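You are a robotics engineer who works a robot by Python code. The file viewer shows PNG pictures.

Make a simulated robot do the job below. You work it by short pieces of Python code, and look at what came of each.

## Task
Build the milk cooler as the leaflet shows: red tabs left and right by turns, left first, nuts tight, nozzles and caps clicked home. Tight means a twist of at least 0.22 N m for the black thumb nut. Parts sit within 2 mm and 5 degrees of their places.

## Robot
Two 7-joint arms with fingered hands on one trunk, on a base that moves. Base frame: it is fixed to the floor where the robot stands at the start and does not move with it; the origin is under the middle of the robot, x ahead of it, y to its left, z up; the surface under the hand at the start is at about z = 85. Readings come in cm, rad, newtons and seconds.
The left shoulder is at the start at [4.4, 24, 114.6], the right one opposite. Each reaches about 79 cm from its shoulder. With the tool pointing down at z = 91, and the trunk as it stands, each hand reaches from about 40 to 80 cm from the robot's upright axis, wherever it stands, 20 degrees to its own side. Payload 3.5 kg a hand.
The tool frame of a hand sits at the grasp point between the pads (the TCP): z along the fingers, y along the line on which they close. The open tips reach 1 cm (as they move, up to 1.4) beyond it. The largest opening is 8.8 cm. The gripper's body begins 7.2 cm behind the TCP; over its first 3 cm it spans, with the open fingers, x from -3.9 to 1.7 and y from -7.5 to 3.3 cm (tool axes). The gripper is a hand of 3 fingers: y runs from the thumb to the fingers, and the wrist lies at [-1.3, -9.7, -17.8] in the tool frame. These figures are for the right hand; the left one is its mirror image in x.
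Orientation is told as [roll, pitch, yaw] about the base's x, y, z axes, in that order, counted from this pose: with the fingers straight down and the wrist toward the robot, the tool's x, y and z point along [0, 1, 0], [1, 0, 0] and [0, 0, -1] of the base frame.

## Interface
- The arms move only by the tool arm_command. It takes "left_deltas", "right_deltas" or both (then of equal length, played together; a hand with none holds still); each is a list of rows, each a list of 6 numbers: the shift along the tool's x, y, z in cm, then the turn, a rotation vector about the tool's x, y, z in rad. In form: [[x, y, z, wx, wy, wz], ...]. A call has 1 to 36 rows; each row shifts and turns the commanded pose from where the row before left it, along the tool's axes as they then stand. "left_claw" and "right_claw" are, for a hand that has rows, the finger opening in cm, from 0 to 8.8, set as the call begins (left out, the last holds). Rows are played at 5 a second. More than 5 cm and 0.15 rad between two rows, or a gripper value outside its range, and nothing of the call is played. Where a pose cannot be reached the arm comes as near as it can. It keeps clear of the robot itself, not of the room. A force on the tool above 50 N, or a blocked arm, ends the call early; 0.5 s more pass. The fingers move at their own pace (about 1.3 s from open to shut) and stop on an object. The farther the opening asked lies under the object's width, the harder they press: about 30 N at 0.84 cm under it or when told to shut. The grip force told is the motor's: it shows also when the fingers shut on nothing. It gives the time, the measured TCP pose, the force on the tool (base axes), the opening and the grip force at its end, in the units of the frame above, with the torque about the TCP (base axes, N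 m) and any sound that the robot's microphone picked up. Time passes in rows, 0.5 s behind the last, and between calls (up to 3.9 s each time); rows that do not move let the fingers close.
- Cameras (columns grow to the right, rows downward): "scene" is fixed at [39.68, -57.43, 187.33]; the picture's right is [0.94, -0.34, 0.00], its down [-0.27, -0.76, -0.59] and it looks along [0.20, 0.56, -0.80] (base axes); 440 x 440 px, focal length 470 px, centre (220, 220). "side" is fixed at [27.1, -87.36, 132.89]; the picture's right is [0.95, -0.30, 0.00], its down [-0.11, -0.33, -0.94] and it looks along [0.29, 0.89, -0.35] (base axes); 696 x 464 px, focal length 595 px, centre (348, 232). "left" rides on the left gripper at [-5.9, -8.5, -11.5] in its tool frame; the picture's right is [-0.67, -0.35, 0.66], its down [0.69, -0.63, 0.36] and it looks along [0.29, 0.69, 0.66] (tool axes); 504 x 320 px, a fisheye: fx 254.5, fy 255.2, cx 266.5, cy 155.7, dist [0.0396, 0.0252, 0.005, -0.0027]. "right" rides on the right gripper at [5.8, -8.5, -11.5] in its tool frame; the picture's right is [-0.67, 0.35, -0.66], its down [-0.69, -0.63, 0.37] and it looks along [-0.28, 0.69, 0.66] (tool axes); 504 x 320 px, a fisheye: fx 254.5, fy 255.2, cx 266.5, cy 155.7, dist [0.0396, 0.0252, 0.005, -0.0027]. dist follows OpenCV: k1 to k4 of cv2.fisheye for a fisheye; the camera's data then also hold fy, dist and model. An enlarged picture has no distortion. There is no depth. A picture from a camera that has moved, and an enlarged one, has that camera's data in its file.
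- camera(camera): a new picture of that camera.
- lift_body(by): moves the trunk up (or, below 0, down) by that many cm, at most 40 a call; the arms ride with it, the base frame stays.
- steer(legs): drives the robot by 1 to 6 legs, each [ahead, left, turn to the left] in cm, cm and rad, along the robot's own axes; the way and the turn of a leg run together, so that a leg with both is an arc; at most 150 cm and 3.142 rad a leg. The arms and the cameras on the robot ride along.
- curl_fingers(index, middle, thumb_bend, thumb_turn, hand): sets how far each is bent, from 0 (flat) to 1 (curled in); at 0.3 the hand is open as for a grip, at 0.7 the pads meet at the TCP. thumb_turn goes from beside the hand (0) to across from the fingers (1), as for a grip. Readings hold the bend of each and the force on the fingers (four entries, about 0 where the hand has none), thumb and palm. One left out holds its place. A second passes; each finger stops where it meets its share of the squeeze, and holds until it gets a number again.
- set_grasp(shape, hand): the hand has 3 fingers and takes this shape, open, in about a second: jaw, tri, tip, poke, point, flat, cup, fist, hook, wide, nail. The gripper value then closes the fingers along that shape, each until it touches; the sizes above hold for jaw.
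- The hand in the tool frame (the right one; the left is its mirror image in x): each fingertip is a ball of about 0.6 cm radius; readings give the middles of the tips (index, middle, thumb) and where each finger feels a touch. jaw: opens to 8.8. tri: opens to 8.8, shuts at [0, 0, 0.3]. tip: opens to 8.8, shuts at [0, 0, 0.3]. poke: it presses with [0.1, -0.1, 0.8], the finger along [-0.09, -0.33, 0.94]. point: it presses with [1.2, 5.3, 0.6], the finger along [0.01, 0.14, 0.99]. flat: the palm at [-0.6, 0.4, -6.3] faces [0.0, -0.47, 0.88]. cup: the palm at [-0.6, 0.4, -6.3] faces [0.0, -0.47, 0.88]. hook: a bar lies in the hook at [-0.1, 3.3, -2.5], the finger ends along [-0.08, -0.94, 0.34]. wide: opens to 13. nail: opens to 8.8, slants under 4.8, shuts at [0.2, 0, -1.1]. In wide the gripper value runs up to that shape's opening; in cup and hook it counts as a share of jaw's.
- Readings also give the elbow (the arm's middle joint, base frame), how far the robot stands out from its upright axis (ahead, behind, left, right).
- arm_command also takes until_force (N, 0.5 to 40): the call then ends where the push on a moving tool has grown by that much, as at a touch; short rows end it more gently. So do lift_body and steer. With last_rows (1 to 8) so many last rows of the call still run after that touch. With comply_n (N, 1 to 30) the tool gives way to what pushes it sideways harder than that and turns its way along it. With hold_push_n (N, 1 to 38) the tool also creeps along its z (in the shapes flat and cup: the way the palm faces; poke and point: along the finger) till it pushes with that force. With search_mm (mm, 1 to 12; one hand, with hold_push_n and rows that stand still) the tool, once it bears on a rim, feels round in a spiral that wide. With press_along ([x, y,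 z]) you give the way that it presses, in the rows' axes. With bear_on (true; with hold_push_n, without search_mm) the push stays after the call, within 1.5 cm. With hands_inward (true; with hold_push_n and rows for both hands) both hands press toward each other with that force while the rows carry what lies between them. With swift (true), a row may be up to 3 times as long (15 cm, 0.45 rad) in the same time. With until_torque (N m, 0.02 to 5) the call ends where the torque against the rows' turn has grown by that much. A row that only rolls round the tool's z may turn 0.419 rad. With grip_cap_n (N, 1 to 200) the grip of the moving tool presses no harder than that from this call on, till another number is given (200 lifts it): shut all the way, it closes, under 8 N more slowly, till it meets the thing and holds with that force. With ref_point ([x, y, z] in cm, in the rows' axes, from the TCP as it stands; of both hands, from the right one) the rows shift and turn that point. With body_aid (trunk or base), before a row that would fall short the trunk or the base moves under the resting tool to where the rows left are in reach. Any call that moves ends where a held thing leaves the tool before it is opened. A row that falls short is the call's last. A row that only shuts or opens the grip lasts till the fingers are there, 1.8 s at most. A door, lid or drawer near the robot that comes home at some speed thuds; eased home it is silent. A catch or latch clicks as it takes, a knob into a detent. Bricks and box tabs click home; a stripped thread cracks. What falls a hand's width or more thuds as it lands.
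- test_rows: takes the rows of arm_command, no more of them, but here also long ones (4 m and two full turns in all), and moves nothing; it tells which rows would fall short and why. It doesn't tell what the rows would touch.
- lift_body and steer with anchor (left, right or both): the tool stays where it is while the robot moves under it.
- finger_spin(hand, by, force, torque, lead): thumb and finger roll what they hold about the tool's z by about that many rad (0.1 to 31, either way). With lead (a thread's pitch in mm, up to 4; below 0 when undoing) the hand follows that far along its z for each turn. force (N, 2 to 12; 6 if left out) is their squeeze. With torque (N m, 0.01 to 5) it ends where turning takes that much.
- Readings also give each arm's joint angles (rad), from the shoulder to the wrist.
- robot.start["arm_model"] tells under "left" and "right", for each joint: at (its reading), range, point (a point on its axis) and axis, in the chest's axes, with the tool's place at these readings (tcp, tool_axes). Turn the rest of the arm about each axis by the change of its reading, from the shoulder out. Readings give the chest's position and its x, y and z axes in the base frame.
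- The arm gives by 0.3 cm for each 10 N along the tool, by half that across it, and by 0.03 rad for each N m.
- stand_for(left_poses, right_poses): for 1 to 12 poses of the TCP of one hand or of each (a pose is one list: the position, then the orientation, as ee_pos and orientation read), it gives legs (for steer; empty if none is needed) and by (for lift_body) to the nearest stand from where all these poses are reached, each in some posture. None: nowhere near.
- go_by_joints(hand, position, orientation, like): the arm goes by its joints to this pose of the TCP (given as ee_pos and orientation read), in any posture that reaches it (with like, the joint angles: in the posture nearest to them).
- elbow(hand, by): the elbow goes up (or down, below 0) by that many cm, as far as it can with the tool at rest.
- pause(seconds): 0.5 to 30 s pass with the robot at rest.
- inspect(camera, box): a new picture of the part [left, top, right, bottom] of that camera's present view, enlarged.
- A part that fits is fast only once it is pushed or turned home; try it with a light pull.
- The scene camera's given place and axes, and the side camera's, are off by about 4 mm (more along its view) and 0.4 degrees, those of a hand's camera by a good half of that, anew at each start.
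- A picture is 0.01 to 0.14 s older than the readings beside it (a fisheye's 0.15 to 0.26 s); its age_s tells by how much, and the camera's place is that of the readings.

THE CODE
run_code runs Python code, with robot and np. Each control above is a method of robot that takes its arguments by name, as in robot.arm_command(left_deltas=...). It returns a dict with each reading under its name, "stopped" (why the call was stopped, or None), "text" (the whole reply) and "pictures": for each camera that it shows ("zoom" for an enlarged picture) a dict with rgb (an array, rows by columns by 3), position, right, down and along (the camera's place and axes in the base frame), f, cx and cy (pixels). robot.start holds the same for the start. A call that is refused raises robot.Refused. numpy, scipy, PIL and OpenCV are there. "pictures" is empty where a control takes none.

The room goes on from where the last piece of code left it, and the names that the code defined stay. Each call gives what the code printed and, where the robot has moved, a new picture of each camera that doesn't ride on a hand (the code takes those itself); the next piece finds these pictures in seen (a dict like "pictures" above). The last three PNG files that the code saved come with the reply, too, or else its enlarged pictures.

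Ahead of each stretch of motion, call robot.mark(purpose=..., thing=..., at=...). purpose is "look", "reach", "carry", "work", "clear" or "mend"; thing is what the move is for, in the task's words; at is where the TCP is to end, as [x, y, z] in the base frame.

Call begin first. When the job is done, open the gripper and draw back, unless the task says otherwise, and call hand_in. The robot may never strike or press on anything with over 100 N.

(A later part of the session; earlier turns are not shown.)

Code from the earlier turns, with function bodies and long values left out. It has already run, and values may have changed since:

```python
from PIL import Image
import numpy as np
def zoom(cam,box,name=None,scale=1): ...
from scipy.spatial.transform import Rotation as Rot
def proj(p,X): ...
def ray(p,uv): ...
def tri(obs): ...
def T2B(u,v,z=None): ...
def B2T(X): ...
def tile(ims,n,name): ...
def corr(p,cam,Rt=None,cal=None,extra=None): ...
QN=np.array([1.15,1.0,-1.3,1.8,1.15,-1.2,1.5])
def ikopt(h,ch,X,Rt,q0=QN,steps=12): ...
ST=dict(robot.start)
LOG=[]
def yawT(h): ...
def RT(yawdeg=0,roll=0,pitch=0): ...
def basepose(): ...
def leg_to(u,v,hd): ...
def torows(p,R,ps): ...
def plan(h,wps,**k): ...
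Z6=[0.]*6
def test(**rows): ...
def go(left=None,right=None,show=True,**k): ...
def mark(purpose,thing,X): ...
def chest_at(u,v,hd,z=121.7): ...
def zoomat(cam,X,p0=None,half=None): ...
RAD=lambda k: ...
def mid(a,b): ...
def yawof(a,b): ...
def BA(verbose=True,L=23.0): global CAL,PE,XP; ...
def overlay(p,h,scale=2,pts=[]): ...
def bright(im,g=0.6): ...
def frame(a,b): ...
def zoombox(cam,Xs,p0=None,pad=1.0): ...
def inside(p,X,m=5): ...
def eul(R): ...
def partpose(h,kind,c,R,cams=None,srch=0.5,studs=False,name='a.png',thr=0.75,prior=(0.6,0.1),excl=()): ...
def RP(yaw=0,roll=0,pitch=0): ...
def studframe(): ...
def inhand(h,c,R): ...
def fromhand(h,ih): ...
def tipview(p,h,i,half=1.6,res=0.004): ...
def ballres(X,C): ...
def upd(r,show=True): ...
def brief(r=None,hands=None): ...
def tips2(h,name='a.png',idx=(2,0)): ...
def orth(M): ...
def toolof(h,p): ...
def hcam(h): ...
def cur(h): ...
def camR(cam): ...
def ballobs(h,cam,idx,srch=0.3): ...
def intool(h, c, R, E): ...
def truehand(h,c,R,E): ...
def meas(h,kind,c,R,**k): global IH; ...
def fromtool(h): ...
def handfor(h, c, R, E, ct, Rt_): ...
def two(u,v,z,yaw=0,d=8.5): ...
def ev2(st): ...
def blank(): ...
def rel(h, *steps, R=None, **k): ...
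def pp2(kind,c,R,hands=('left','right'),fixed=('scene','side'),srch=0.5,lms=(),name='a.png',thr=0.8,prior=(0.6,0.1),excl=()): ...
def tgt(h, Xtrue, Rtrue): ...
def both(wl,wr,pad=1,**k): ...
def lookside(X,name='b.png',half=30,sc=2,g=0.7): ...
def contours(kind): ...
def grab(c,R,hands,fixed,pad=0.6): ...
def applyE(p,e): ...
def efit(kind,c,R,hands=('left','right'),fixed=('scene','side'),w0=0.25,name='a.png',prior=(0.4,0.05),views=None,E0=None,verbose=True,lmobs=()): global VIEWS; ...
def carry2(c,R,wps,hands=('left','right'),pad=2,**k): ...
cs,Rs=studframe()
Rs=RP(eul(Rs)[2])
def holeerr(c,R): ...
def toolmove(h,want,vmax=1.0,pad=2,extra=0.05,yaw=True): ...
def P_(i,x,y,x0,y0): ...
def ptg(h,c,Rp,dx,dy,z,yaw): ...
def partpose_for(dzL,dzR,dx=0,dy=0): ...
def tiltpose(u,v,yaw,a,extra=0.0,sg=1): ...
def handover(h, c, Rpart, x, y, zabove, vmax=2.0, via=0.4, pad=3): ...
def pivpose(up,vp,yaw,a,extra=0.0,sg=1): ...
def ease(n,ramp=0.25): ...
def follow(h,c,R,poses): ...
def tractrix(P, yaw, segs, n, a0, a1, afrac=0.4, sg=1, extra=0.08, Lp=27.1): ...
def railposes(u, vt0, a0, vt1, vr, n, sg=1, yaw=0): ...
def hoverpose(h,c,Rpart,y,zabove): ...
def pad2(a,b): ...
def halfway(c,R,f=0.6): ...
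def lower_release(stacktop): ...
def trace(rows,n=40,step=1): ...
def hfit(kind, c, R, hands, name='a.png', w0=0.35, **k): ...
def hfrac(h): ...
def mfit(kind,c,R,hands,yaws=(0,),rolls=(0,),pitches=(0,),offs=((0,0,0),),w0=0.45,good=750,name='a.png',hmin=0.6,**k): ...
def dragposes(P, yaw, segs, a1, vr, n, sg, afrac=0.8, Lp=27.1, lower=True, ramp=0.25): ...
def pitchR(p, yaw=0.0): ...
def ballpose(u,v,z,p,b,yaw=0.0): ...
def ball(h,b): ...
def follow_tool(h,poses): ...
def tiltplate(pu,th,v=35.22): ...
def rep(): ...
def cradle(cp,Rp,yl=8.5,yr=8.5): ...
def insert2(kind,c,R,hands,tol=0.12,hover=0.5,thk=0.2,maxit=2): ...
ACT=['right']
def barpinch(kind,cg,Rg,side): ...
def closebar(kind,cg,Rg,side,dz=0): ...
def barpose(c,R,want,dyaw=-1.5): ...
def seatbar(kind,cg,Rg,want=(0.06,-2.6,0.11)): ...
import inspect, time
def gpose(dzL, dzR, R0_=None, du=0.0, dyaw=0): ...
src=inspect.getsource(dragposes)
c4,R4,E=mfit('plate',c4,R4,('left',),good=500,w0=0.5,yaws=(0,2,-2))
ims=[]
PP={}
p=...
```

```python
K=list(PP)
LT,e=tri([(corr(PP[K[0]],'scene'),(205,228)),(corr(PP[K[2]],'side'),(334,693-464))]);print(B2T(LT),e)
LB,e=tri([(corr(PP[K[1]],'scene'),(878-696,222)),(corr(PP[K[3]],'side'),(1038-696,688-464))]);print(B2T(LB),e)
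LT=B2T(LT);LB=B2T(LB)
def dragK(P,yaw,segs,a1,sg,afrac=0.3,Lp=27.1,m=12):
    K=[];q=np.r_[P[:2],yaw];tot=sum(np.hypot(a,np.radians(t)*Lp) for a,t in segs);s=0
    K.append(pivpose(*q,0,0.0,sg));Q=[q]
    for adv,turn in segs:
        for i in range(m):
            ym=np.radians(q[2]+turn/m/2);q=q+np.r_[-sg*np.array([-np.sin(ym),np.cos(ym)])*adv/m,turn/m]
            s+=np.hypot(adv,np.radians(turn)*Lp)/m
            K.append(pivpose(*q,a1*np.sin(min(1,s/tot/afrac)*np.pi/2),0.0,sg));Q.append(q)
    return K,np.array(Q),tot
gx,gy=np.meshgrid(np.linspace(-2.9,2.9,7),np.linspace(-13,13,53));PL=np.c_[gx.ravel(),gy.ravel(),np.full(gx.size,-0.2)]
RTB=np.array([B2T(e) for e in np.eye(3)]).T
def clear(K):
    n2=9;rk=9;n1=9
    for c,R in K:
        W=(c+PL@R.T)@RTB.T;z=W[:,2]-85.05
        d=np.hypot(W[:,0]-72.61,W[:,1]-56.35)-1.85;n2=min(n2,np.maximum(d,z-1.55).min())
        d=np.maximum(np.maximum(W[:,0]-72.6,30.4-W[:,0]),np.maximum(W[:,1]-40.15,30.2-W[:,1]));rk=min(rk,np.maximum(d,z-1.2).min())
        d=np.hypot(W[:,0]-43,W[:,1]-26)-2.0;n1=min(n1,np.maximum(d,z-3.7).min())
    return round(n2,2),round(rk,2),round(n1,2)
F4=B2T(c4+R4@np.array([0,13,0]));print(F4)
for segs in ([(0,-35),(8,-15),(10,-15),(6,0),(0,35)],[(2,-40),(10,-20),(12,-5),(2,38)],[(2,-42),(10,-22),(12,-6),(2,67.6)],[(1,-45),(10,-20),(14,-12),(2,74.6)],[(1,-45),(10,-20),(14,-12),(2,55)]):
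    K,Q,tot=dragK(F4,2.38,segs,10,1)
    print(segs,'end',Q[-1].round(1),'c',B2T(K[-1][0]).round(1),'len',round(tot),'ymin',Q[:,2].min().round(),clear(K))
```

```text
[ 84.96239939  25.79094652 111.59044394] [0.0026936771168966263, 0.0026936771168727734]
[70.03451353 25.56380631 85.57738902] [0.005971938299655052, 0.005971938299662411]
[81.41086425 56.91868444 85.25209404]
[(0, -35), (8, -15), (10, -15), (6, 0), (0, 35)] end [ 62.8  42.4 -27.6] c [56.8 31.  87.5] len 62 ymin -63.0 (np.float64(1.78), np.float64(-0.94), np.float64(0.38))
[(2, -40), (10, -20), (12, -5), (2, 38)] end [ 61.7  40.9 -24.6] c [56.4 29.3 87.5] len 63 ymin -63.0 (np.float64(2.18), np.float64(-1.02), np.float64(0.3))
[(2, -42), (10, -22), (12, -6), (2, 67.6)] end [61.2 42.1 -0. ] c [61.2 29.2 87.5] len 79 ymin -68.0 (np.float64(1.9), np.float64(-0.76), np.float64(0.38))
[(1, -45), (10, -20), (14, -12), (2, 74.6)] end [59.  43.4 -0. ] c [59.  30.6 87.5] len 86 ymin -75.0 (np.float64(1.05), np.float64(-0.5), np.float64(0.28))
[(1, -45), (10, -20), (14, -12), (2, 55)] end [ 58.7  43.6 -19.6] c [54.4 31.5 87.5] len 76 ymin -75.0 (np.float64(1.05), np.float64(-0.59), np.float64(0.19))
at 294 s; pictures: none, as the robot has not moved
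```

```python
from scipy.optimize import minimize
def mk(x,yf): 
    return [(x[0],x[1]),(x[2],x[3]),(x[4],x[5]),(x[6],yf-2.38-x[1]-x[3]-x[5])]
def clear2(K):
    n2=9;rk=9;n1=9
    for c,R in K:
        W=(c+PL@R.T)@RTB.T;z=W[:,2]-85.05
        d=np.hypot(W[:,0]-72.61,W[:,1]-56.35)-1.85;n2=min(n2,np.maximum(d,z-1.55).min())
        d=np.maximum(np.maximum(W[:,0]-72.6,30.4-W[:,0]),np.maximum(W[:,1]-40.15,30.2-W[:,1]));rk=min(rk,np.maximum(d,z-1.2).min())
        d=np.hypot(W[:,0]-43,W[:,1]-26)-2.0;n1=min(n1,np.maximum(d,z-3.7).min())
    return n2,rk,n1
RES={}
for yf,uc in ((0,60),(-15,58),(-25,57),(-25,55)):
    def cost(x):
        K,Q,tot=dragK(F4,2.38,mk(x,yf),11,1,m=6);n2,rk,n1=clear2(K);c=B2T(K[-1][0])
        return tot+30*max(0,0.9-n2)+60*max(0,0.12-rk)+30*max(0,0.7-n1)+8*abs(c[1]-35.3)+8*max(0,c[0]-uc)
    r=minimize(cost,[0,-48,10,-15,12,-12,-2],method='Powell',options=dict(maxfev=900,xtol=0.05,ftol=1e-3))
    K,Q,tot=dragK(F4,2.38,mk(r.x,yf),11,1);RES[yf,uc]=r.x
    print(yf,np.round(mk(r.x,yf),1).tolist(),'end',Q[-1].round(1),'c',B2T(K[-1][0]).round(1),'len',round(tot),'ymin',Q[:,2].min().round(),np.round(clear2(K),2))
```

```text
0 [[2.5, -52.9], [8.7, -17.6], [14.9, -14.0], [-2.3, 82.1]] end [59.9 48.1 -0. ] c [59.9 35.3 87.7] len 92 ymin -82.0 [0.9  0.09 0.98]
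-15 [[2.1, -51.2], [8.6, -17.5], [14.1, -15.2], [-1.8, 66.5]] end [ 61.1  47.7 -15. ] c [57.8 35.3 87.7] len 84 ymin -82.0 [0.9  0.12 1.07]
-25 [[1.9, -51.7], [10.5, -16.5], [12.0, -11.9], [-2.0, 52.7]] end [ 62.   47.1 -25. ] c [56.6 35.5 87.7] len 76 ymin -78.0 [0.89 0.04 1.07]
-25 [[1.8, -50.8], [10.4, -18.7], [14.7, -15.4], [-2.0, 57.5]] end [ 59.3  47.  -25. ] c [53.9 35.4 87.7] len 81 ymin -82.0 [0.89 0.02 0.79]
at 294 s; pictures: none, as the robot has not moved
```

```python
for r in LOG:
    for h in('left','right'):
        if r.get(h+'_shape')=='nail' and r.get(h+'_finger_gap',9)<3.0 and (r.get(h+'_touch') or r.get('stopped')):
            print(r['time_s'],h,B2T(r[h+'_ee_pos']).round(1),np.round(r[h+'_orientation'],2),'gap',r[h+'_finger_gap'],'gf',r[h+'_gripper_force'],r.get(h+'_touch'),r[h+'_fingertips'][0],r[h+'_fingertips'][2],(r.get('stopped') or '')[:70])
```

```text
38.3 left [37.7 32.9 92. ] [0.   0.   0.37] gap 2.47 gf 9.6 None [-0.3, 1.45, -1.27] [-0.24, -1.46, -1.34] stopped in row 6 (left hand): the held thing left the tool; the comman
77.6 left [55.1 43.1 86.8] [0.   0.   0.34] gap 2.65 gf 0.2 [[-0.09, 2.82, -1.71], [1.05, 2.4, -1.83], [0.06, -2.99, -2.03]] [-0.14, 1.96, -1.02] [-0.14, -2.04, -1.21] 
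77.6 right [53.9 26.  86.6] [-0.   -0.    0.34] gap 2.56 gf 0.5 [[0.1, 2.74, -1.79], [-0.94, 2.39, -1.89], [-0.12, -3.12, -2.03]] [0.1, 2.07, -1.03] [0.07, -1.95, -1.24] 
82.9 left [42.4 10.5 93.5] [-0.01 -0.07  0.41] gap 2.66 gf 0.6 [[-0.14, 2.69, -1.74], [0.98, 2.5, -1.92], [0.05, -3.01, -2.01]] [-0.14, 1.96, -1.02] [-0.14, -2.04, -1.21] 
82.9 right [42.4 -6.5 93.5] [-0.01 -0.07  0.4 ] gap 2.61 gf 0.1 [[0.13, 2.65, -1.7], [-0.92, 2.61, -1.93], [0.0, -3.11, -2.05]] [0.1, 2.07, -1.03] [0.07, -1.95, -1.24] 
84.6 left [42.5 10.7 91.7] [-0.01 -0.07  0.41] gap 2.66 gf 0.9 [[-0.13, 2.66, -1.68], [1.02, 2.48, -1.9], [0.0, -3.09, -1.99]] [-0.14, 1.96, -1.02] [-0.14, -2.04, -1.21] 
84.6 right [42.4 -6.2 91.6] [-0.   -0.06  0.4 ] gap 2.61 gf 0.1 [[0.09, 2.71, -1.75], [-1.03, 2.58, -1.88], [-0.13, -3.15, -2.1]] [0.1, 2.07, -1.03] [0.07, -1.95, -1.24] 
86.1 left [42.5 10.7 89. ] [-0.01 -0.07  0.41] gap 2.66 gf 0.7 [[-0.1, 2.68, -1.66], [0.99, 2.49, -1.91], [-0.01, -3.14, -2.01]] [-0.14, 1.96, -1.02] [-0.14, -2.04, -1.21] 
86.1 right [42.5 -6.3 89. ] [-0.   -0.06  0.41] gap 2.61 gf 0.7 [[0.1, 2.59, -1.65], [-0.98, 2.57, -1.9], [-0.18, -3.1, -2.12]] [0.1, 2.07, -1.03] [0.07, -1.95, -1.24] 
108.5 right [ 50.7 -31.   87. ] [-0.    0.    0.46] gap 2.65 gf 1.3 [[-0.1, 2.82, -1.87], [-0.85, 2.37, -1.97], [-0.14, -3.07, -2.32]] [0.09, 1.97, -1.1] [0.12, -1.89, -1.06] 
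110.3 right [ 50.8 -31.8  90.2] [-0.31 -0.06  0.42] gap 2.55 gf 1.0 [[-0.08, 2.79, -1.9], None, [-0.07, -3.0, -2.33]] [0.07, 1.91, -1.04] [0.07, -1.82, -1.2] 
111.5 right [ 50.8 -31.9  91. ] [-0.43 -0.04  0.41] gap 2.31 gf 3.5 [[-0.11, 2.85, -1.9], [-0.52, 2.32, -1.96], [-0.09, -2.97, -2.28]] [0.25, 1.67, -1.07] [0.1, -1.67, -1.14] 
112.5 right [ 50.9 -31.9  91. ] [-0.43 -0.04  0.41] gap 2.32 gf 4.6 [[-0.09, 2.77, -1.99], [-0.66, 2.27, -1.97], [-0.1, -3.04, -2.27]] [0.25, 1.67, -1.07] [0.1, -1.67, -1.14] 
118.0 right [42.4  0.8 93.7] [-0.64 -0.02  0.38] gap 1.88 gf 5.9 [[0.06, 3.04, -2.61], [-0.72, 2.49, -2.41], [-0.04, -2.75, -2.32]] [0.19, 1.51, -1.12] [0.17, -1.37, -1.21] 
119.3 right [41.8  0.9 93.4] [-0.67  0.02  0.39] gap 1.82 gf 4.1 [[-0.09, 3.03, -2.67], [-0.66, 2.54, -2.26], [-0.11, -2.75, -2.35]] [0.19, 1.51, -1.12] [0.17, -1.37, -1.21] 
119.9 right [41.8  0.9 93.4] [-0.67  0.02  0.39] gap 1.82 gf 4.3 [[-0.08, 3.07, -2.59], [-0.6, 2.56, -2.29], [-0.1, -2.69, -2.3]] [0.19, 1.51, -1.12] [0.17, -1.37, -1.21] 
121.4 right [41.9  0.8 92.5] [-0.8   0.03  0.38] gap 1.82 gf 4.3 [[-0.06, 3.17, -2.58], [-0.58, 2.48, -2.26], [-0.08, -2.63, -2.38]] [0.19, 1.51, -1.12] [0.17, -1.37, -1.21] 
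123.2 right [41.9  0.8 91.5] [-0.83  0.02  0.38] gap 1.8 gf 4.3 [[-0.1, 3.12, -2.6], [-0.62, 2.5, -2.4], [-0.18, -2.8, -2.27]] [0.19, 1.51, -1.12] [0.05, -1.38, -1.21] 
124.4 right [41.7  0.6 90.1] [-0.87  0.02  0.37] gap 1.8 gf 4.4 [[-0.09, 3.12, -2.57], [-0.61, 2.46, -2.28], [-0.18, -2.66, -2.32]] [0.19, 1.51, -1.12] [0.05, -1.38, -1.21] 
136.9 left [52.8 54.8 86. ] [-0.08 -0.01 -1.16] gap 2.81 gf 0.0 None [-0.17, 1.72, -1.02] [-0.11, -2.29, -1.05] stopped in row 5 (left hand): the held thing left the tool; the comman
143.9 left [44.1 54.9 85.2] [-0.02  0.   -1.16] gap 0.81 gf 21.8 None [-0.4, 0.54, -1.47] [-0.32, -0.51, -1.5] stopped in row 3 (left hand): the held thing left the tool; the comman
148.5 left [40.  53.6 84.5] [ 0.    0.   -1.12] gap 2.38 gf 5.3 [[-0.04, 1.41, -0.57], None, [0.16, -1.35, -0.46]] [-0.21, 1.66, -1.02] [-0.18, -1.92, -1.16] 
149.4 left [40.1 53.6 85.6] [-0.04  0.   -1.12] gap 2.29 gf 5.0 [[0.1, 1.31, -0.58], None, [0.1, -1.39, -0.5]] [-0.17, 1.74, -0.97] [-0.23, -1.91, -1.11] 
157.3 left [55.1 26.9 89.3] [-0.17 -0.    0.41] gap 2.24 gf 6.7 [[0.22, 1.43, -0.53], None, [0.2, -1.33, -0.42]] [-0.17, 1.74, -0.97] [-0.06, -1.78, -1.17] 
159.0 left [55.2 23.2 89.3] [-0.17 -0.01  0.42] gap 0.81 gf 0.0 None [-0.25, 0.77, -1.16] [-0.16, -1.27, -1.06] stopped in row 7 (left hand): the held thing left the tool; the comman
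167.9 left [54.9 46.8 86.6] [-0.   -0.    0.43] gap 2.57 gf 1.1 [[-0.04, 2.79, -1.68], [0.9, 2.24, -1.91], [-0.02, -3.02, -1.98]] [-0.09, 1.95, -0.97] [-0.07, -1.89, -1.21] 
167.9 right [55.4 29.2 86.5] [0.   0.   0.43] gap 2.52 gf 0.7 [[0.13, 2.79, -1.72], [-1.03, 2.21, -1.84], [0.02, -2.94, -2.01]] [0.12, 2.01, -0.99] [0.09, -1.88, -1.25] 
173.9 left [42.3 10.9 93.5] [ 0.   -0.06  0.41] gap 2.58 gf 0.5 [[-0.01, 2.8, -1.72], [0.98, 2.47, -1.85], [0.14, -2.92, -2.1]] [-0.09, 1.95, -0.97] [-0.12, -1.89, -1.0] 
173.9 right [42.3 -6.9 93.7] [-0.   -0.06  0.4 ] gap 2.87 gf 0.7 [[0.16, 2.82, -1.77], [-0.96, 2.54, -1.97], [0.0, -2.96, -2.02]] [0.09, 2.03, -1.04] [0.13, -2.15, -1.15] 
176.0 left [42.4 10.8 91.9] [ 0.02 -0.06  0.4 ] gap 2.58 gf 0.7 [[-0.01, 2.76, -1.73], [0.93, 2.5, -1.91], [0.03, -3.05, -2.11]] [-0.09, 1.95, -0.97] [-0.12, -1.89, -1.0] 
176.0 right [42.4 -6.8 91.8] [ 0.01 -0.06  0.4 ] gap 2.87 gf 0.7 [[0.07, 2.78, -1.71], [-1.03, 2.61, -1.82], [0.03, -2.97, -2.04]] [0.09, 2.03, -1.04] [0.13, -2.15, -1.15] 
177.7 left [42.5 10.7 89. ] [ 0.02 -0.06  0.4 ] gap 2.57 gf 0.3 [[-0.04, 2.83, -1.71], [1.04, 2.52, -1.86], [0.09, -2.99, -2.13]] [-0.09, 1.95, -0.97] [-0.12, -1.89, -1.0] 
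177.7 right [42.3 -6.9 88.9] [ 0.01 -0.06  0.4 ] gap 2.88 gf 0.9 [[-0.02, 2.76, -1.61], [-1.02, 2.58, -1.87], [0.02, -2.95, -2.0]] [0.09, 2.03, -1.04] [0.13, -2.15, -1.15] 
205.7 left [62.2 17.8 84.4] [ 0.    0.   -0.05] gap 2.38 gf 5.5 [[-0.01, 1.28, -0.57], None, [0.08, -1.5, -0.6]] [-0.19, 1.68, -1.1] [-0.07, -1.84, -1.12] 
210.5 left [56.  49.2 85.6] [0.  0.  0.4] gap 2.18 gf 5.6 [[0.22, 1.28, -0.45], None, [0.15, -1.56, -0.48]] [-0.23, 1.71, -0.99] [-0.25, -1.96, -1.15] 
237.9 left [51.8 43.9 86.7] [ 0.01 -0.    0.48] gap 2.64 gf 1.6 [[-0.1, 2.73, -1.75], [0.88, 2.07, -1.91], [0.09, -3.0, -2.02]] [-0.12, 1.97, -0.98] [-0.08, -1.9, -1.28] 
237.9 right [53.1 26.7 86.6] [-0.    0.    0.48] gap 2.5 gf 1.1 [[0.03, 2.72, -1.64], [-0.92, 2.25, -1.89], [0.02, -3.01, -1.98]] [0.11, 1.87, -0.99] [0.14, -1.84, -1.08] 
242.6 left [42.7 10.5 93.8] [-0.   -0.06  0.4 ] gap 2.67 gf 0.9 [[-0.05, 2.69, -1.67], [1.13, 2.51, -1.9], [-0.01, -3.1, -2.0]] [-0.12, 1.97, -0.98] [-0.09, -1.94, -1.19] 
242.6 right [42.4 -6.8 93.5] [-0.   -0.06  0.4 ] gap 2.51 gf 0.7 [[0.09, 2.72, -1.72], [-1.03, 2.51, -1.91], [-0.18, -3.03, -2.09]] [0.11, 1.87, -0.99] [0.14, -1.84, -1.08] 
244.1 left [42.5 10.7 93.2] [-0.02 -0.06  0.41] gap 2.67 gf 0.6 [[-0.1, 2.8, -1.73], [1.09, 2.5, -1.9], [0.01, -3.1, -1.95]] [-0.12, 1.97, -0.98] [-0.09, -1.94, -1.19] 
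244.1 right [42.5 -6.5 93.3] [-0.01 -0.06  0.41] gap 2.51 gf 1.1 [[0.06, 2.63, -1.73], [-0.98, 2.49, -1.98], [-0.03, -2.98, -2.07]] [0.11, 1.87, -0.99] [0.14, -1.84, -1.08] 
245.7 left [42.6 10.7 91.8] [-0.01 -0.07  0.41] gap 2.67 gf 0.8 [[-0.07, 2.7, -1.71], [1.03, 2.51, -1.98], [0.03, -3.14, -2.0]] [-0.12, 1.97, -0.98] [-0.09, -1.94, -1.19] 
245.7 right [42.4 -6.3 91.8] [-0.01 -0.06  0.41] gap 2.51 gf 0.3 [[0.1, 2.76, -1.78], [-1.0, 2.48, -1.89], [-0.07, -3.09, -2.16]] [0.11, 1.87, -0.99] [0.14, -1.84, -1.08] 
247.2 left [42.6 10.6 89.4] [-0.01 -0.07  0.41] gap 2.67 gf 0.5 [[-0.15, 2.63, -1.68], [1.01, 2.52, -1.84], [0.06, -3.11, -2.14]] [-0.12, 1.97, -0.98] [-0.09, -1.94, -1.19] 
247.2 right [42.4 -6.3 89.6] [-0.01 -0.06  0.41] gap 2.51 gf 0.6 [[0.04, 2.74, -1.66], [-1.04, 2.55, -1.89], [-0.09, -3.09, -2.11]] [0.11, 1.87, -0.99] [0.14, -1.84, -1.08]
at 294 s; pictures: none, as the robot has not moved
```

```python
import itertools
def handpose_from(c,R,sg=1):
    # left/right hand pinching the tab
    X=c+R@np.array([0,-sg*14.05,-0.6]);return X,R@RP(0,0,0).T@RT(0)
def cradleposes(c,R,dz):
    return [(h,c+R@np.array([0,y,0])+[0,0,dz],RT(eul(R)[2])) for h,y in(('left',8.5),('right',-8.5))]
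def score(items,ch):
    m=[];qs={'left':QN,'right':QN}
    for h,X,Rt_ in items:
        q,s=ikopt(h,ch,X,Rt_,steps=8);m.append(s)
    return m
t0=time.time()
for (uc,yf) in ((60,0),(57,-25)):
    it=cradleposes(T2B(uc,35.3,86.45),RP(yf,0,0),-1.1)+cradleposes(np.r_[cs[:2],90],Rs,0)+cradleposes(np.r_[cs[:2],98],Rs,0)
    out=[]
    for u,v,hd,z in itertools.product((-1.6,1,3.5),(15,19,23),(0,-10),(121.7,)):
        m=score(it,chest_at(u,v,hd,z));out.append((round(min(m),2),u,v,hd,z,np.round(m,2).tolist()))
    print(uc,yf);[print(o) for o in sorted(out,reverse=True)[:5]]
print(time.time()-t0)
```

```text
60 0
(np.float64(0.25), -1.6, 23, 0, 121.7, [0.82, 0.25, 0.42, 0.37, 0.49, 0.28])
(np.float64(0.19), 1, 23, 0, 121.7, [0.89, 0.48, 0.41, 0.29, 0.48, 0.19])
(np.float64(0.16), 1, 19, 0, 121.7, [0.92, 0.23, 0.57, 0.26, 0.53, 0.16])
(np.float64(0.11), 3.5, 23, 0, 121.7, [0.9, 0.63, 0.4, 0.21, 0.44, 0.11])
(np.float64(0.09), 3.5, 23, -10, 121.7, [0.78, 0.09, 0.34, 0.33, 0.26, 0.24])
57 -25
(np.float64(0.28), -1.6, 23, 0, 121.7, [0.68, 0.35, 0.42, 0.37, 0.49, 0.28])
(np.float64(0.19), 1, 23, 0, 121.7, [0.85, 0.44, 0.41, 0.29, 0.48, 0.19])
(np.float64(0.14), 1, 19, 0, 121.7, [0.83, 0.14, 0.57, 0.26, 0.53, 0.16])
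(np.float64(0.11), 3.5, 23, 0, 121.7, [0.9, 0.49, 0.4, 0.21, 0.44, 0.11])
(np.float64(0.07), 3.5, 19, 0, 121.7, [0.94, 0.22, 0.49, 0.18, 0.42, 0.07])
3.789546251296997
at 294 s; pictures: none, as the robot has not moved
```

```python
segs4=mk(RES[0,60],0)
K,Q,tot=dragK(F4,2.38,segs4,11,1,m=3)
it=[('left',)+handpose_from(c,R) for c,R in K]
print([B2T(i[1]).round(1).tolist() for i in it])
out=[]
for u,v,hd,z in itertools.product((0,3.5),(16,22,28,34),(0,-12,-25,-38),(121.7,116)):
    m=score(it[::2],chest_at(u,v,hd,z));out.append((round(float(min(m)),2),u,v,hd,z,np.round(m,2).tolist()))
[print(o) for o in sorted(out,reverse=True)[:22]];
```

```text
[[82.5, 29.9, 84.6], [74.2, 30.1, 87.0], [66.4, 32.8, 88.9], [59.8, 37.8, 89.8], [55.9, 38.3, 89.8], [52.0, 39.1, 89.8], [48.2, 40.4, 89.8], [42.8, 40.8, 89.8], [37.4, 41.6, 89.8], [32.1, 42.8, 89.8], [37.5, 31.4, 89.8], [47.5, 23.7, 89.8], [59.9, 21.4, 89.8]]
(0.06, 0, 16, -38, 121.7, [0.12, 0.97, 0.66, 0.54, 0.36, 0.06, 0.5])
(0.04, 0, 22, -38, 121.7, [0.04, 0.93, 0.72, 0.53, 0.24, 0.05, 0.55])
(0.0, 3.5, 16, -38, 121.7, [0.51, 0.84, 0.58, 0.49, 0.27, 0.0, 0.38])
(-0.01, 3.5, 16, -25, 121.7, [-0.01, 0.96, 0.76, 0.62, 0.32, 0.07, 0.53])
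(-0.3, 3.5, 22, -25, 121.7, [-0.3, 0.94, 0.7, 0.52, 0.19, 0.03, 0.61])
(-0.34, 0, 28, -38, 121.7, [-0.34, 0.92, 0.68, 0.45, 0.18, 0.02, 0.64])
(-0.98, 3.5, 16, -12, 116, [-0.98, 0.89, 0.64, 0.58, 0.26, 0.02, 0.58])
(-1.68, 3.5, 34, -38, 121.7, [0.15, 0.79, 0.51, 0.33, 0.05, -1.68, 0.64])
(-1.77, 3.5, 28, -25, 121.7, [-1.77, 0.96, 0.66, 0.46, 0.13, 0.03, 0.74])
(-1.77, 3.5, 22, -12, 116, [-1.77, 0.9, 0.71, 0.5, 0.21, 0.0, 0.68])
(-1.89, 0, 28, -25, 116, [-1.74, 0.94, 0.65, 0.46, 0.15, -1.89, 0.7])
(-1.94, 0, 34, -38, 121.7, [-1.94, 0.95, 0.65, 0.45, 0.15, 0.05, 0.73])
(-2.01, 0, 22, -25, 116, [-0.25, 0.94, 0.72, 0.5, 0.18, -2.01, 0.59])
(-2.48, 3.5, 22, -38, 121.7, [0.48, 0.78, 0.59, 0.4, 0.14, -2.48, 0.43])
(-2.5, 3.5, 22, -25, 116, [0.39, 0.77, 0.58, 0.34, 0.06, -2.5, 0.45])
(-2.77, 3.5, 28, -38, 121.7, [0.37, 0.76, 0.55, 0.35, 0.05, -2.77, 0.52])
(-2.9, 3.5, 16, -38, 116, [0.76, 0.6, 0.39, 0.28, 0.18, -2.9, 0.24])
(-2.98, 0, 34, -25, 116, [-2.98, 0.91, 0.65, 0.42, 0.11, 0.03, 0.75])
(-3.11, 3.5, 34, -25, 116, [-0.15, 0.84, 0.5, 0.3, 0.0, -3.11, 0.63])
(-3.25, 3.5, 34, -25, 121.7, [-3.25, 0.98, 0.66, 0.44, 0.15, 0.09, 0.72])
(-3.33, 0, 16, -38, 116, [0.5, 0.88, 0.46, 0.34, 0.21, -3.33, 0.36])
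(-3.43, 0, 22, -25, 121.7, [-3.43, 0.94, 0.8, 0.65, 0.35, 0.13, 0.75])
at 294 s; pictures: none, as the robot has not moved
```

```python
for yf,uc,ym in ((0,62.5,-66),(0,62,-70),(-10,61,-68)):
    def cost(x):
        K,Q,tot=dragK(F4,2.38,mk(x,yf),11.5,1,m=6);n2,rk,n1=clear2(K);c=B2T(K[-1][0])
        return tot+30*max(0,0.9-n2)+60*max(0,0.1-rk)+30*max(0,0.7-n1)+8*abs(c[1]-35.3)+8*max(0,c[0]-uc)+2*max(0,ym-Q[:,2].min())
    r=minimize(cost,[1,-52,9,-14,14,-2,-4],method='Powell',options=dict(maxfev=1200,xtol=0.05,ftol=1e-4))
    K,Q,tot=dragK(F4,2.38,mk(r.x,yf),11.5,1);RES[yf,uc]=r.x
    print(yf,np.round(mk(r.x,yf),1).tolist(),'end',Q[-1].round(1),'c',B2T(K[-1][0]).round(1),'len',round(tot),'ymin',Q[:,2].min().round(),np.round(clear2(K),2))
segs4=mk(RES[0,62.5],0)
K,Q,tot=dragK(F4,2.38,segs4,11.5,1,m=3)
it=[('left',)+handpose_from(c,R) for c,R in K]
print([B2T(i[1]).round(1).tolist() for i in it])
out=[]
for u,v,hd,z in itertools.product((0,2,4),(12,16,20,24),(-25,-32,-40),(121.7,)):
    m=score([it[i] for i in(0,2,5,9,10,11,12)],chest_at(u,v,hd,z));out.append((round(float(min(m)),2),u,v,hd,z,np.round(m,2).tolist()))
[print(o) for o in sorted(out,reverse=True)[:12]];
```

```text
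0 [[2.0, -52.9], [8.4, -14.4], [14.1, -1.9], [-4.0, 66.9]] end [62.7 48.  -0. ] c [62.7 35.3 87.8] len 82 ymin -67.0 [ 0.74 -0.11  1.09]
0 [[2.0, -53.5], [8.4, -14.9], [15.0, -1.6], [-4.0, 67.6]] end [61.8 48.  -0. ] c [61.8 35.3 87.8] len 84 ymin -68.0 [ 0.65 -0.12  0.99]
-10 [[2.3, -52.8], [7.8, -14.4], [14.1, -4.7], [-3.7, 59.6]] end [ 63.2  47.9 -10. ] c [61.  35.4 87.8] len 78 ymin -70.0 [0.9  0.   1.29]
[[82.5, 29.9, 84.6], [74.2, 30.2, 87.4], [66.6, 33.2, 89.4], [60.1, 38.2, 90.1], [56.5, 38.3, 90.1], [52.9, 38.7, 90.1], [49.4, 39.4, 90.1], [45.0, 37.7, 90.1], [40.6, 36.0, 90.1], [36.2, 34.4, 90.1], [43.1, 26.7, 90.1], [52.4, 22.1, 90.1], [62.7, 21.4, 90.1]]
(0.16, 2, 12, -32, 121.7, [0.16, 0.91, 0.65, 0.17, 0.17, 0.3, 0.58])
(0.14, 0, 12, -40, 121.7, [0.18, 0.79, 0.56, 0.21, 0.14, 0.31, 0.57])
(0.13, 4, 12, -25, 121.7, [0.13, 0.95, 0.68, 0.17, 0.15, 0.29, 0.58])
(0.13, 0, 16, -40, 121.7, [0.2, 0.93, 0.57, 0.14, 0.13, 0.3, 0.58])
(0.1, 4, 12, -32, 121.7, [0.4, 0.94, 0.6, 0.12, 0.1, 0.24, 0.5])
(0.1, 2, 16, -32, 121.7, [0.15, 0.97, 0.7, 0.1, 0.13, 0.3, 0.59])
(0.08, 2, 20, -32, 121.7, [0.1, 0.93, 0.66, 0.08, 0.12, 0.31, 0.63])
(0.08, 2, 12, -40, 121.7, [0.41, 0.74, 0.53, 0.16, 0.08, 0.25, 0.5])
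(0.08, 0, 20, -40, 121.7, [0.18, 0.95, 0.6, 0.08, 0.12, 0.3, 0.6])
(0.07, 4, 16, -32, 121.7, [0.4, 0.88, 0.62, 0.07, 0.07, 0.23, 0.52])
(0.07, 2, 16, -40, 121.7, [0.43, 0.77, 0.54, 0.08, 0.07, 0.23, 0.51])
(0.07, 0, 24, -40, 121.7, [0.1, 0.92, 0.6, 0.07, 0.11, 0.32, 0.65])
at 294 s; pictures: none, as the robot has not moved
```

```python
for yf,uc,ym in ((-20,61,-66),(-22,61.5,-64)):
    def cost(x):
        K,Q,tot=dragK(F4,2.38,mk(x,yf),12,1,m=6);n2,rk,n1=clear2(K);c=B2T(K[-1][0])
        return tot+30*max(0,0.9-n2)+60*max(0,0.1-rk)+30*max(0,0.7-n1)+8*abs(c[1]-35.5)+8*max(0,c[0]-uc)+2*max(0,ym-Q[:,2].min())
    r=minimize(cost,[1,-52,9,-12,10,-2,-2],method='Powell',options=dict(maxfev=1200,xtol=0.05,ftol=1e-4))
    K,Q,tot=dragK(F4,2.38,mk(r.x,yf),12,1);RES[yf,uc]=r.x
    print(yf,np.round(mk(r.x,yf),1).tolist(),'end',Q[-1].round(1),'c',B2T(K[-1][0]).round(1),'len',round(tot),'ymin',Q[:,2].min().round(),np.round(clear2(K),2))
segs4=mk(RES[-20,61],-20)
K,Q,tot=dragK(F4,2.38,segs4,12,1,m=3)
it=[('left',)+handpose_from(c,R) for c,R in K]
print([B2T(i[1]).round(1).tolist() for i in it])
out=[]
for u,v,hd,z in itertools.product((0,2,4),(12,16,20,24),(-25,-32,-40),(121.7,)):
    m=score([it[i] for i in(0,2,5,9,10,11,12)],chest_at(u,v,hd,z));out.append((round(float(min(m)),2),u,v,hd,z,np.round(m,2).tolist()))
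[print(o) for o in sorted(out,reverse=True)[:8]];
it=cradleposes(T2B(61,35.4,86.45),RP(-20,0,0),-1.1)+cradleposes(np.r_[cs[:2],90],Rs,0)+cradleposes(np.r_[cs[:2],98],Rs,0)
out=[]
for u,v,hd,z in itertools.product((-3,-1.5,0,2),(20,23,26,29),(5,0,-8),(121.7,)):
    m=score(it,chest_at(u,v,hd,z));out.append((round(float(min(m)),2),u,v,hd,z,np.round(m,2).tolist()))
[print(o) for o in sorted(out,reverse=True)[:8]];
```

```text
-20 [[2.3, -53.0], [9.0, -14.9], [9.9, 1.4], [-2.0, 44.2]] end [ 65.3  47.5 -20. ] c [61.  35.5 88. ] len 67 ymin -66.0 [0.92 0.1  1.82]
-22 [[2.0, -53.6], [9.0, -11.0], [9.4, -1.6], [-1.9, 41.9]] end [ 66.   47.4 -22. ] c [61.3 35.6 88. ] len 65 ymin -64.0 [0.83 0.1  2.37]
[[82.5, 29.9, 84.6], [74.2, 30.2, 88.1], [66.5, 33.1, 90.1], [59.9, 38.0, 90.3], [56.2, 38.1, 90.3], [52.4, 38.5, 90.3], [48.7, 39.2, 90.3], [45.8, 37.6, 90.3], [42.9, 36.0, 90.3], [40.0, 34.4, 90.3], [44.3, 29.0, 90.3], [49.9, 25.0, 90.3], [56.2, 22.5, 90.3]]
(0.19, 0, 16, -40, 121.7, [0.2, 0.89, 0.56, 0.22, 0.19, 0.29, 0.42])
(0.18, 0, 12, -40, 121.7, [0.18, 0.78, 0.55, 0.3, 0.26, 0.27, 0.43])
(0.16, 4, 12, -32, 121.7, [0.4, 0.91, 0.59, 0.21, 0.16, 0.24, 0.35])
(0.16, 2, 12, -32, 121.7, [0.16, 0.88, 0.64, 0.27, 0.22, 0.31, 0.42])
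(0.16, 0, 20, -40, 121.7, [0.18, 0.96, 0.59, 0.16, 0.2, 0.28, 0.42])
(0.15, 2, 16, -32, 121.7, [0.15, 0.96, 0.68, 0.22, 0.22, 0.28, 0.41])
(0.14, 4, 12, -40, 121.7, [0.58, 0.69, 0.49, 0.2, 0.15, 0.14, 0.3])
(0.13, 4, 16, -32, 121.7, [0.4, 0.89, 0.59, 0.13, 0.16, 0.22, 0.35])
(0.32, 2, 29, -8, 121.7, [0.92, 0.38, 0.32, 0.43, 0.39, 0.34])
(0.25, 0, 29, -8, 121.7, [0.8, 0.25, 0.33, 0.5, 0.41, 0.41])
(0.23, 0, 26, 0, 121.7, [0.59, 0.49, 0.23, 0.36, 0.3, 0.27])
(0.23, -1.5, 26, 0, 121.7, [0.46, 0.37, 0.23, 0.41, 0.3, 0.31])
(0.22, 0, 23, 0, 121.7, [0.59, 0.29, 0.41, 0.32, 0.48, 0.22])
(0.22, -1.5, 23, 5, 121.7, [0.25, 0.41, 0.23, 0.31, 0.31, 0.22])
(0.22, -3, 26, 0, 121.7, [0.31, 0.22, 0.22, 0.45, 0.3, 0.37])
(0.2, 2, 26, 0, 121.7, [0.73, 0.58, 0.22, 0.3, 0.29, 0.2])
at 294 s; pictures: none, as the robot has not moved
```

```python
ims=[]
for h in('left','right'):
    pc=hcam(h);L=pc['position']
    for cam in('scene','side'):
        p=zoomat(cam,L,half=22)
        if p is None: continue
        q=corr(p,cam);im=Image.fromarray(bright(p['rgb'],0.6));from PIL import ImageDraw;d=ImageDraw.Draw(im)
        o=proj(q,L)
        for a,col in(('right','red'),('down','lime'),('along','yellow')):
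            e=proj(q,L+2*pc[a]);d.line([tuple(o),tuple(e)],fill=col,width=2)
        ims.append(np.array(im))
tile(ims,2,'a.png')
```

```text
at 294 s; pictures: a.png
```

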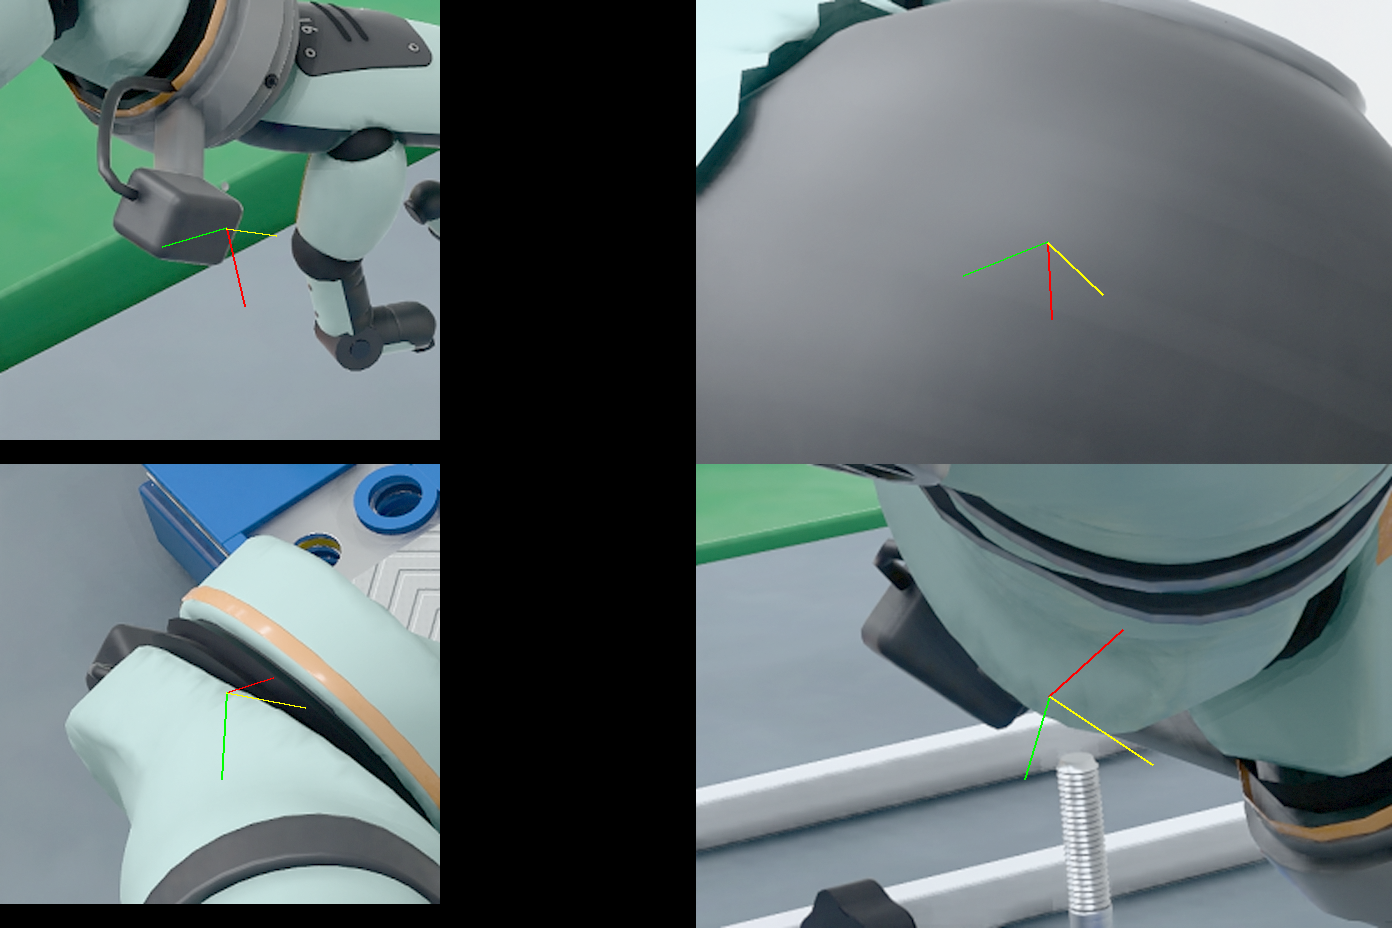

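```python
ACT[:]=['left','right']
mark('clear','blue gasket',T2B(44,-7,99))
r=go(right=plan('right',[(cur('right')[0]+[0,0,6.5],None,1.5),(T2B(44,-7,99),RT(0))],vmax=2.5),show=False)
mark('reach','plate',c4+R4@np.array([0,-14.05,-0.6]))
lg=leg_to(2,15,-35);print(lg)
r=upd(robot.steer(legs=[lg],anchor='both'))
print(basepose(),ST['chest position'])
```

```text
[4.728668216490966, -2.7502353093344687, -0.6107128639793478]
t 300.9 stopped None {}
  left [55.88 36.41 98.72] rp [-0.001, -0.003] yaw 0.22 F [-0.2 -0.4 -0.1] meanF None M [0.02 0.04 0.02] gap 3.2 gf 0.1 ff [0.1, 0.1, 0.0, 0.0, 0.1, 0.1] tips [[-0.03, 2.21, -1.11], [0.69, -0.33, -3.79], [-0.08, -2.1, -1.25]] q [-0.61  1.36  0.48  2.3   1.2  -1.45  1.6 ]
  right [44.09 -6.81 99.04] rp [-0.001, 0.0] yaw 0.45 F [-0.1  0.1 -0.2] meanF None M [0.   0.03 0.01] gap 7.08 gf 0.0 ff [0.0, 0.1, 0.0, 0.0, 0.1, 0.0] tips [[0.59, 4.25, 0.39], [-0.84, 4.23, 0.35], [0.05, -4.25, 0.14]] q [ 1.43  0.55 -1.33  1.77  1.25 -1.32  1.41]
(array([ 2.32335568, 15.07378248]), np.float64(-34.78726856407722)) [-4.54, 14.81, 122.25]
at 301 s; pictures: scene, side
```

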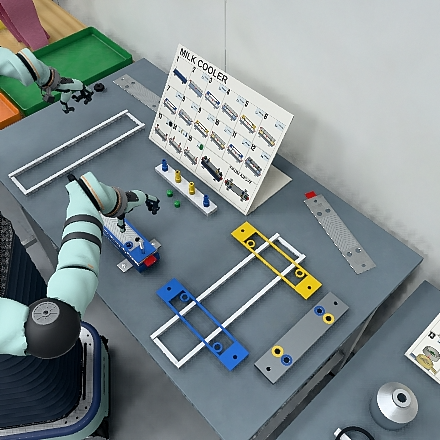

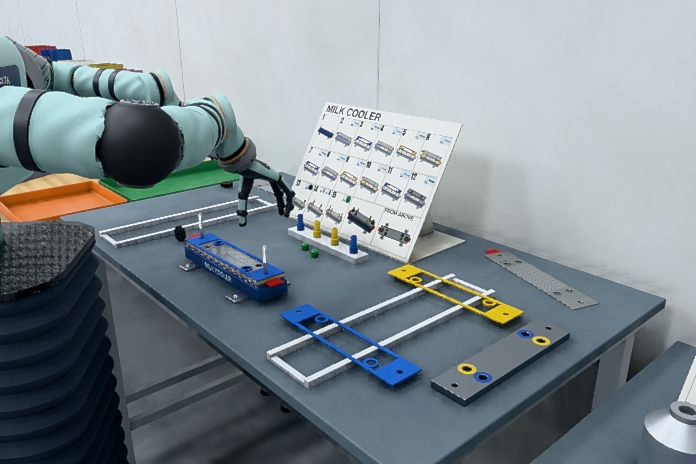

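```python
gx,gy=np.meshgrid(np.linspace(-2.9,2.9,9),np.linspace(-13,13,261));PLF=np.c_[gx.ravel(),gy.ravel(),np.full(gx.size,-0.2)]
def restgap(c,R,rails):
    W=(c+PLF@R.T)@RTB.T;g=W[:,2]-85.05
    for v0,v1 in rails:
        m=(W[:,1]>v0)&(W[:,1]<v1)&(W[:,0]<72.6)&(W[:,0]>30.4);g=np.where(m,W[:,2]-86.25,g)
    return g.min()
LRAIL=[(30.3,31.2),(39.2,40.1)]
UB=T2B(1,0,0)
def dragposes2(P,yaw,segs,a1,rails,n,sg,afrac=0.3,ramp=0.2,Lp=27.1):
    K,Q,tot=dragK(P,yaw,segs,a1,sg,afrac=afrac,m=60)
    K=[(c+[0,0,0.1],R) for c,R in K];cE=K[-1][0];yf=Q[-1][2]
    for a in np.linspace(a1,0,60)[1:]:
        w=np.clip((11-a)/3,0,1)
        Ra=RP(yf,0,0)@Rot.from_euler('x',-a*sg,degrees=True).as_matrix()
        Rb=Rot.from_rotvec(UB*np.radians(-a*sg/np.cos(np.radians(yf)))).as_matrix()@RP(yf,0,0)
        R=Rot.from_rotvec(Rot.from_matrix(Rb@Ra.T).as_rotvec()*w).as_matrix()@Ra
        c=cE+RP(yf,0,0)@np.array([0,-sg*13*(np.cos(np.radians(a))-np.cos(np.radians(a1)))*0.6,0])
        c=c-[0,0,restgap(c,R,rails)-0.1*a/a1];K.append((c,R))
    Pp=np.array([c+R@np.array([0,-sg*14.1,0]) for c,R in K])
    # round the corners of the path a little
    from scipy.ndimage import gaussian_filter1d
    dS=np.linalg.norm(np.diff(Pp,axis=0)*[1,1,2.0],axis=1);S=np.r_[0,np.cumsum(dS)]
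    dirs=np.diff(Pp,axis=0);dirs/=np.linalg.norm(dirs,axis=1)[:,None]+1e-9
    bend=np.r_[0,np.arccos(np.clip((dirs[1:]*dirs[:-1]).sum(1),-1,1))]
    S=np.r_[0,np.cumsum(dS+gaussian_filter1d(bend,4)*1.2)]
    idx=np.interp(ease(n,ramp)*S[-1],S,np.arange(len(K)));out=[]
    for x in idx:
        i=min(int(x),len(K)-2);f=x-i;Ra=K[i][1];w=Rot.from_matrix(K[i+1][1]@Ra.T).as_rotvec()
        out.append((K[i][0]*(1-f)+K[i+1][0]*f,Rot.from_rotvec(w*f).as_matrix()@Ra))
    print('end',Q[-1].round(2),'centre',B2T(out[-1][0]).round(2),'path',S[-1].round(1))
    return out
DP=dragposes2(F4,2.38,segs4,12,LRAIL,27,1)
X0,R0h=handpose_from(c4,R4)
rowsD=torows(X0,R0h,[handpose_from(c,R) for c,R in DP])
A=np.array(rowsD);print(np.linalg.norm(A[:,:3],axis=1).round(1),np.linalg.norm(A[:,3:],axis=1).round(3))
print([B2T(handpose_from(c,R)[0]).round(1).tolist() for c,R in DP])
Xc,Rc=cur('left')
app=plan('left',[(T2B(74,35,92),R0h,6),(X0+T2B(-0.4,0.5,2.8),R0h,1.2),(X0+[0,0,1.0],R0h)],vmax=3.2)
print(len(app));trace(dict(left=app))
allr=torows(Xc,Rc,[(T2B(74,35,92),R0h),(X0+[0,0,1.0],R0h),(X0,R0h)])+rowsD
test(left=allr)
```

```text
end [ 65.31  47.45 -20.  ] centre [60.9  35.34 86.45] path 87.7
[0.5 1.3 2.  2.6 3.  3.2 3.4 3.5 3.6 3.  3.4 3.7 3.5 3.1 3.8 3.1 2.3 3.5
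 3.6 3.6 3.6 3.1 1.  1.5 1.2 0.8 0.3] [0.016 0.047 0.074 0.096 0.112 0.121 0.127 0.133 0.134 0.109 0.078 0.085
 0.08  0.002 0.01  0.008 0.089 0.133 0.136 0.136 0.136 0.118 0.043 0.069
 0.066 0.042 0.014]
[[82.1, 29.8, 84.9], [81.0, 29.7, 85.4], [79.1, 29.7, 86.2], [76.7, 29.8, 87.2], [73.9, 30.3, 88.3], [71.0, 31.1, 89.2], [67.9, 32.4, 90.0], [64.8, 34.1, 90.4], [61.9, 36.2, 90.4], [59.5, 38.0, 90.4], [56.2, 38.1, 90.4], [52.5, 38.5, 90.4], [49.1, 39.1, 90.4], [46.3, 37.9, 90.4], [42.9, 36.0, 90.4], [40.2, 34.5, 90.4], [41.4, 32.4, 90.4], [43.7, 29.7, 90.4], [46.4, 27.3, 90.4], [49.4, 25.3, 90.4], [52.6, 23.7, 90.4], [55.6, 22.6, 90.4], [56.2, 22.4, 89.6], [56.1, 22.2, 88.1], [56.1, 22.1, 86.9], [56.1, 22.1, 86.1], [56.1, 22.1, 85.9]]
13
left [[56.7, 36.3, 98.4], [58.6, 36.2, 97.7], [61.3, 36.0, 96.7], [64.2, 35.8, 95.7], [67.0, 35.5, 94.6], [69.8, 35.3, 93.5], [72.5, 34.8, 92.4], [75.2, 34.0, 91.2], [77.7, 32.9, 89.9], [80.0, 31.6, 88.6], [81.8, 30.6, 87.5], [82.4, 30.1, 86.3], [82.5, 29.9, 85.6]]
test: every row is in reach
at 301 s; pictures: scene, side
```

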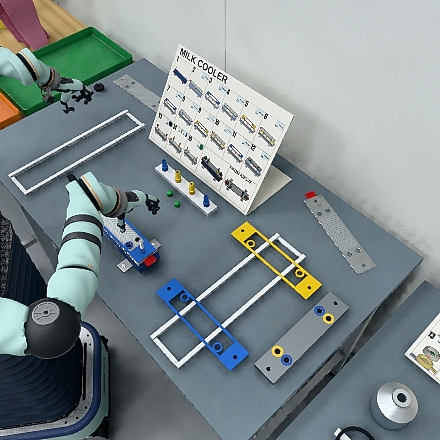

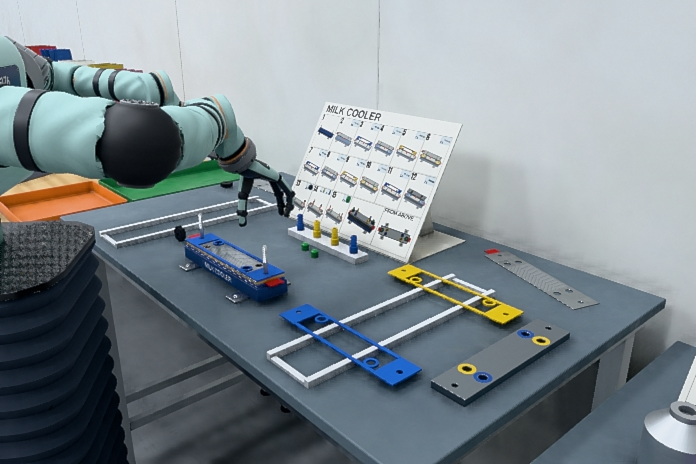

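```python
ACT[:]=['left']
mark('reach','plate',X0)
r=go(left=app+[Z6]*2,until_force=8) if False else go(left=app+[Z6]*2)
c4,R4,E=mfit('plate',c4,R4,('left',),good=500,w0=0.4)
lookside(X0+T2B(-5,-3,7),half=60)
```

```text
t 304.8 stopped None {}
  left [82.54 29.45 85.67] rp [0.003, -0.001] yaw 2.17 F [-0.1 -0.4 -0.4] meanF [ 0.23 -0.   -0.08] M [ 0.03  0.03 -0.03] gap 3.2 gf 0.0 ff [0.0, 0.0, 0.0, 0.1, 0.0, 0.1] tips [[-0.03, 2.21, -1.11], [0.69, -0.33, -3.79], [-0.08, -2.1, -1.25]] q [ 0.7   0.91 -0.4   0.81  0.95 -1.01  0.87]
part [81.937 43.897 85.25 ] rpy [0.08 0.02 2.38] {'le+1': '85/87', 'le-1': '76/292', 'sc+1': '9/271', 'sc-1': '60/291', 'si+1': '82/260', 'si-1': '20/281'} sd [0.012 0.037 0.017] [0.09 0.18 0.06]
   left in tool [14.163 -0.074  0.274] tilt [-0.07  0.03  0.21] true-read [ 0.01  0.3  -0.18] E [0.09 0.08 0.  ]
at 305 s; pictures: scene, side, a.png, b.png
```

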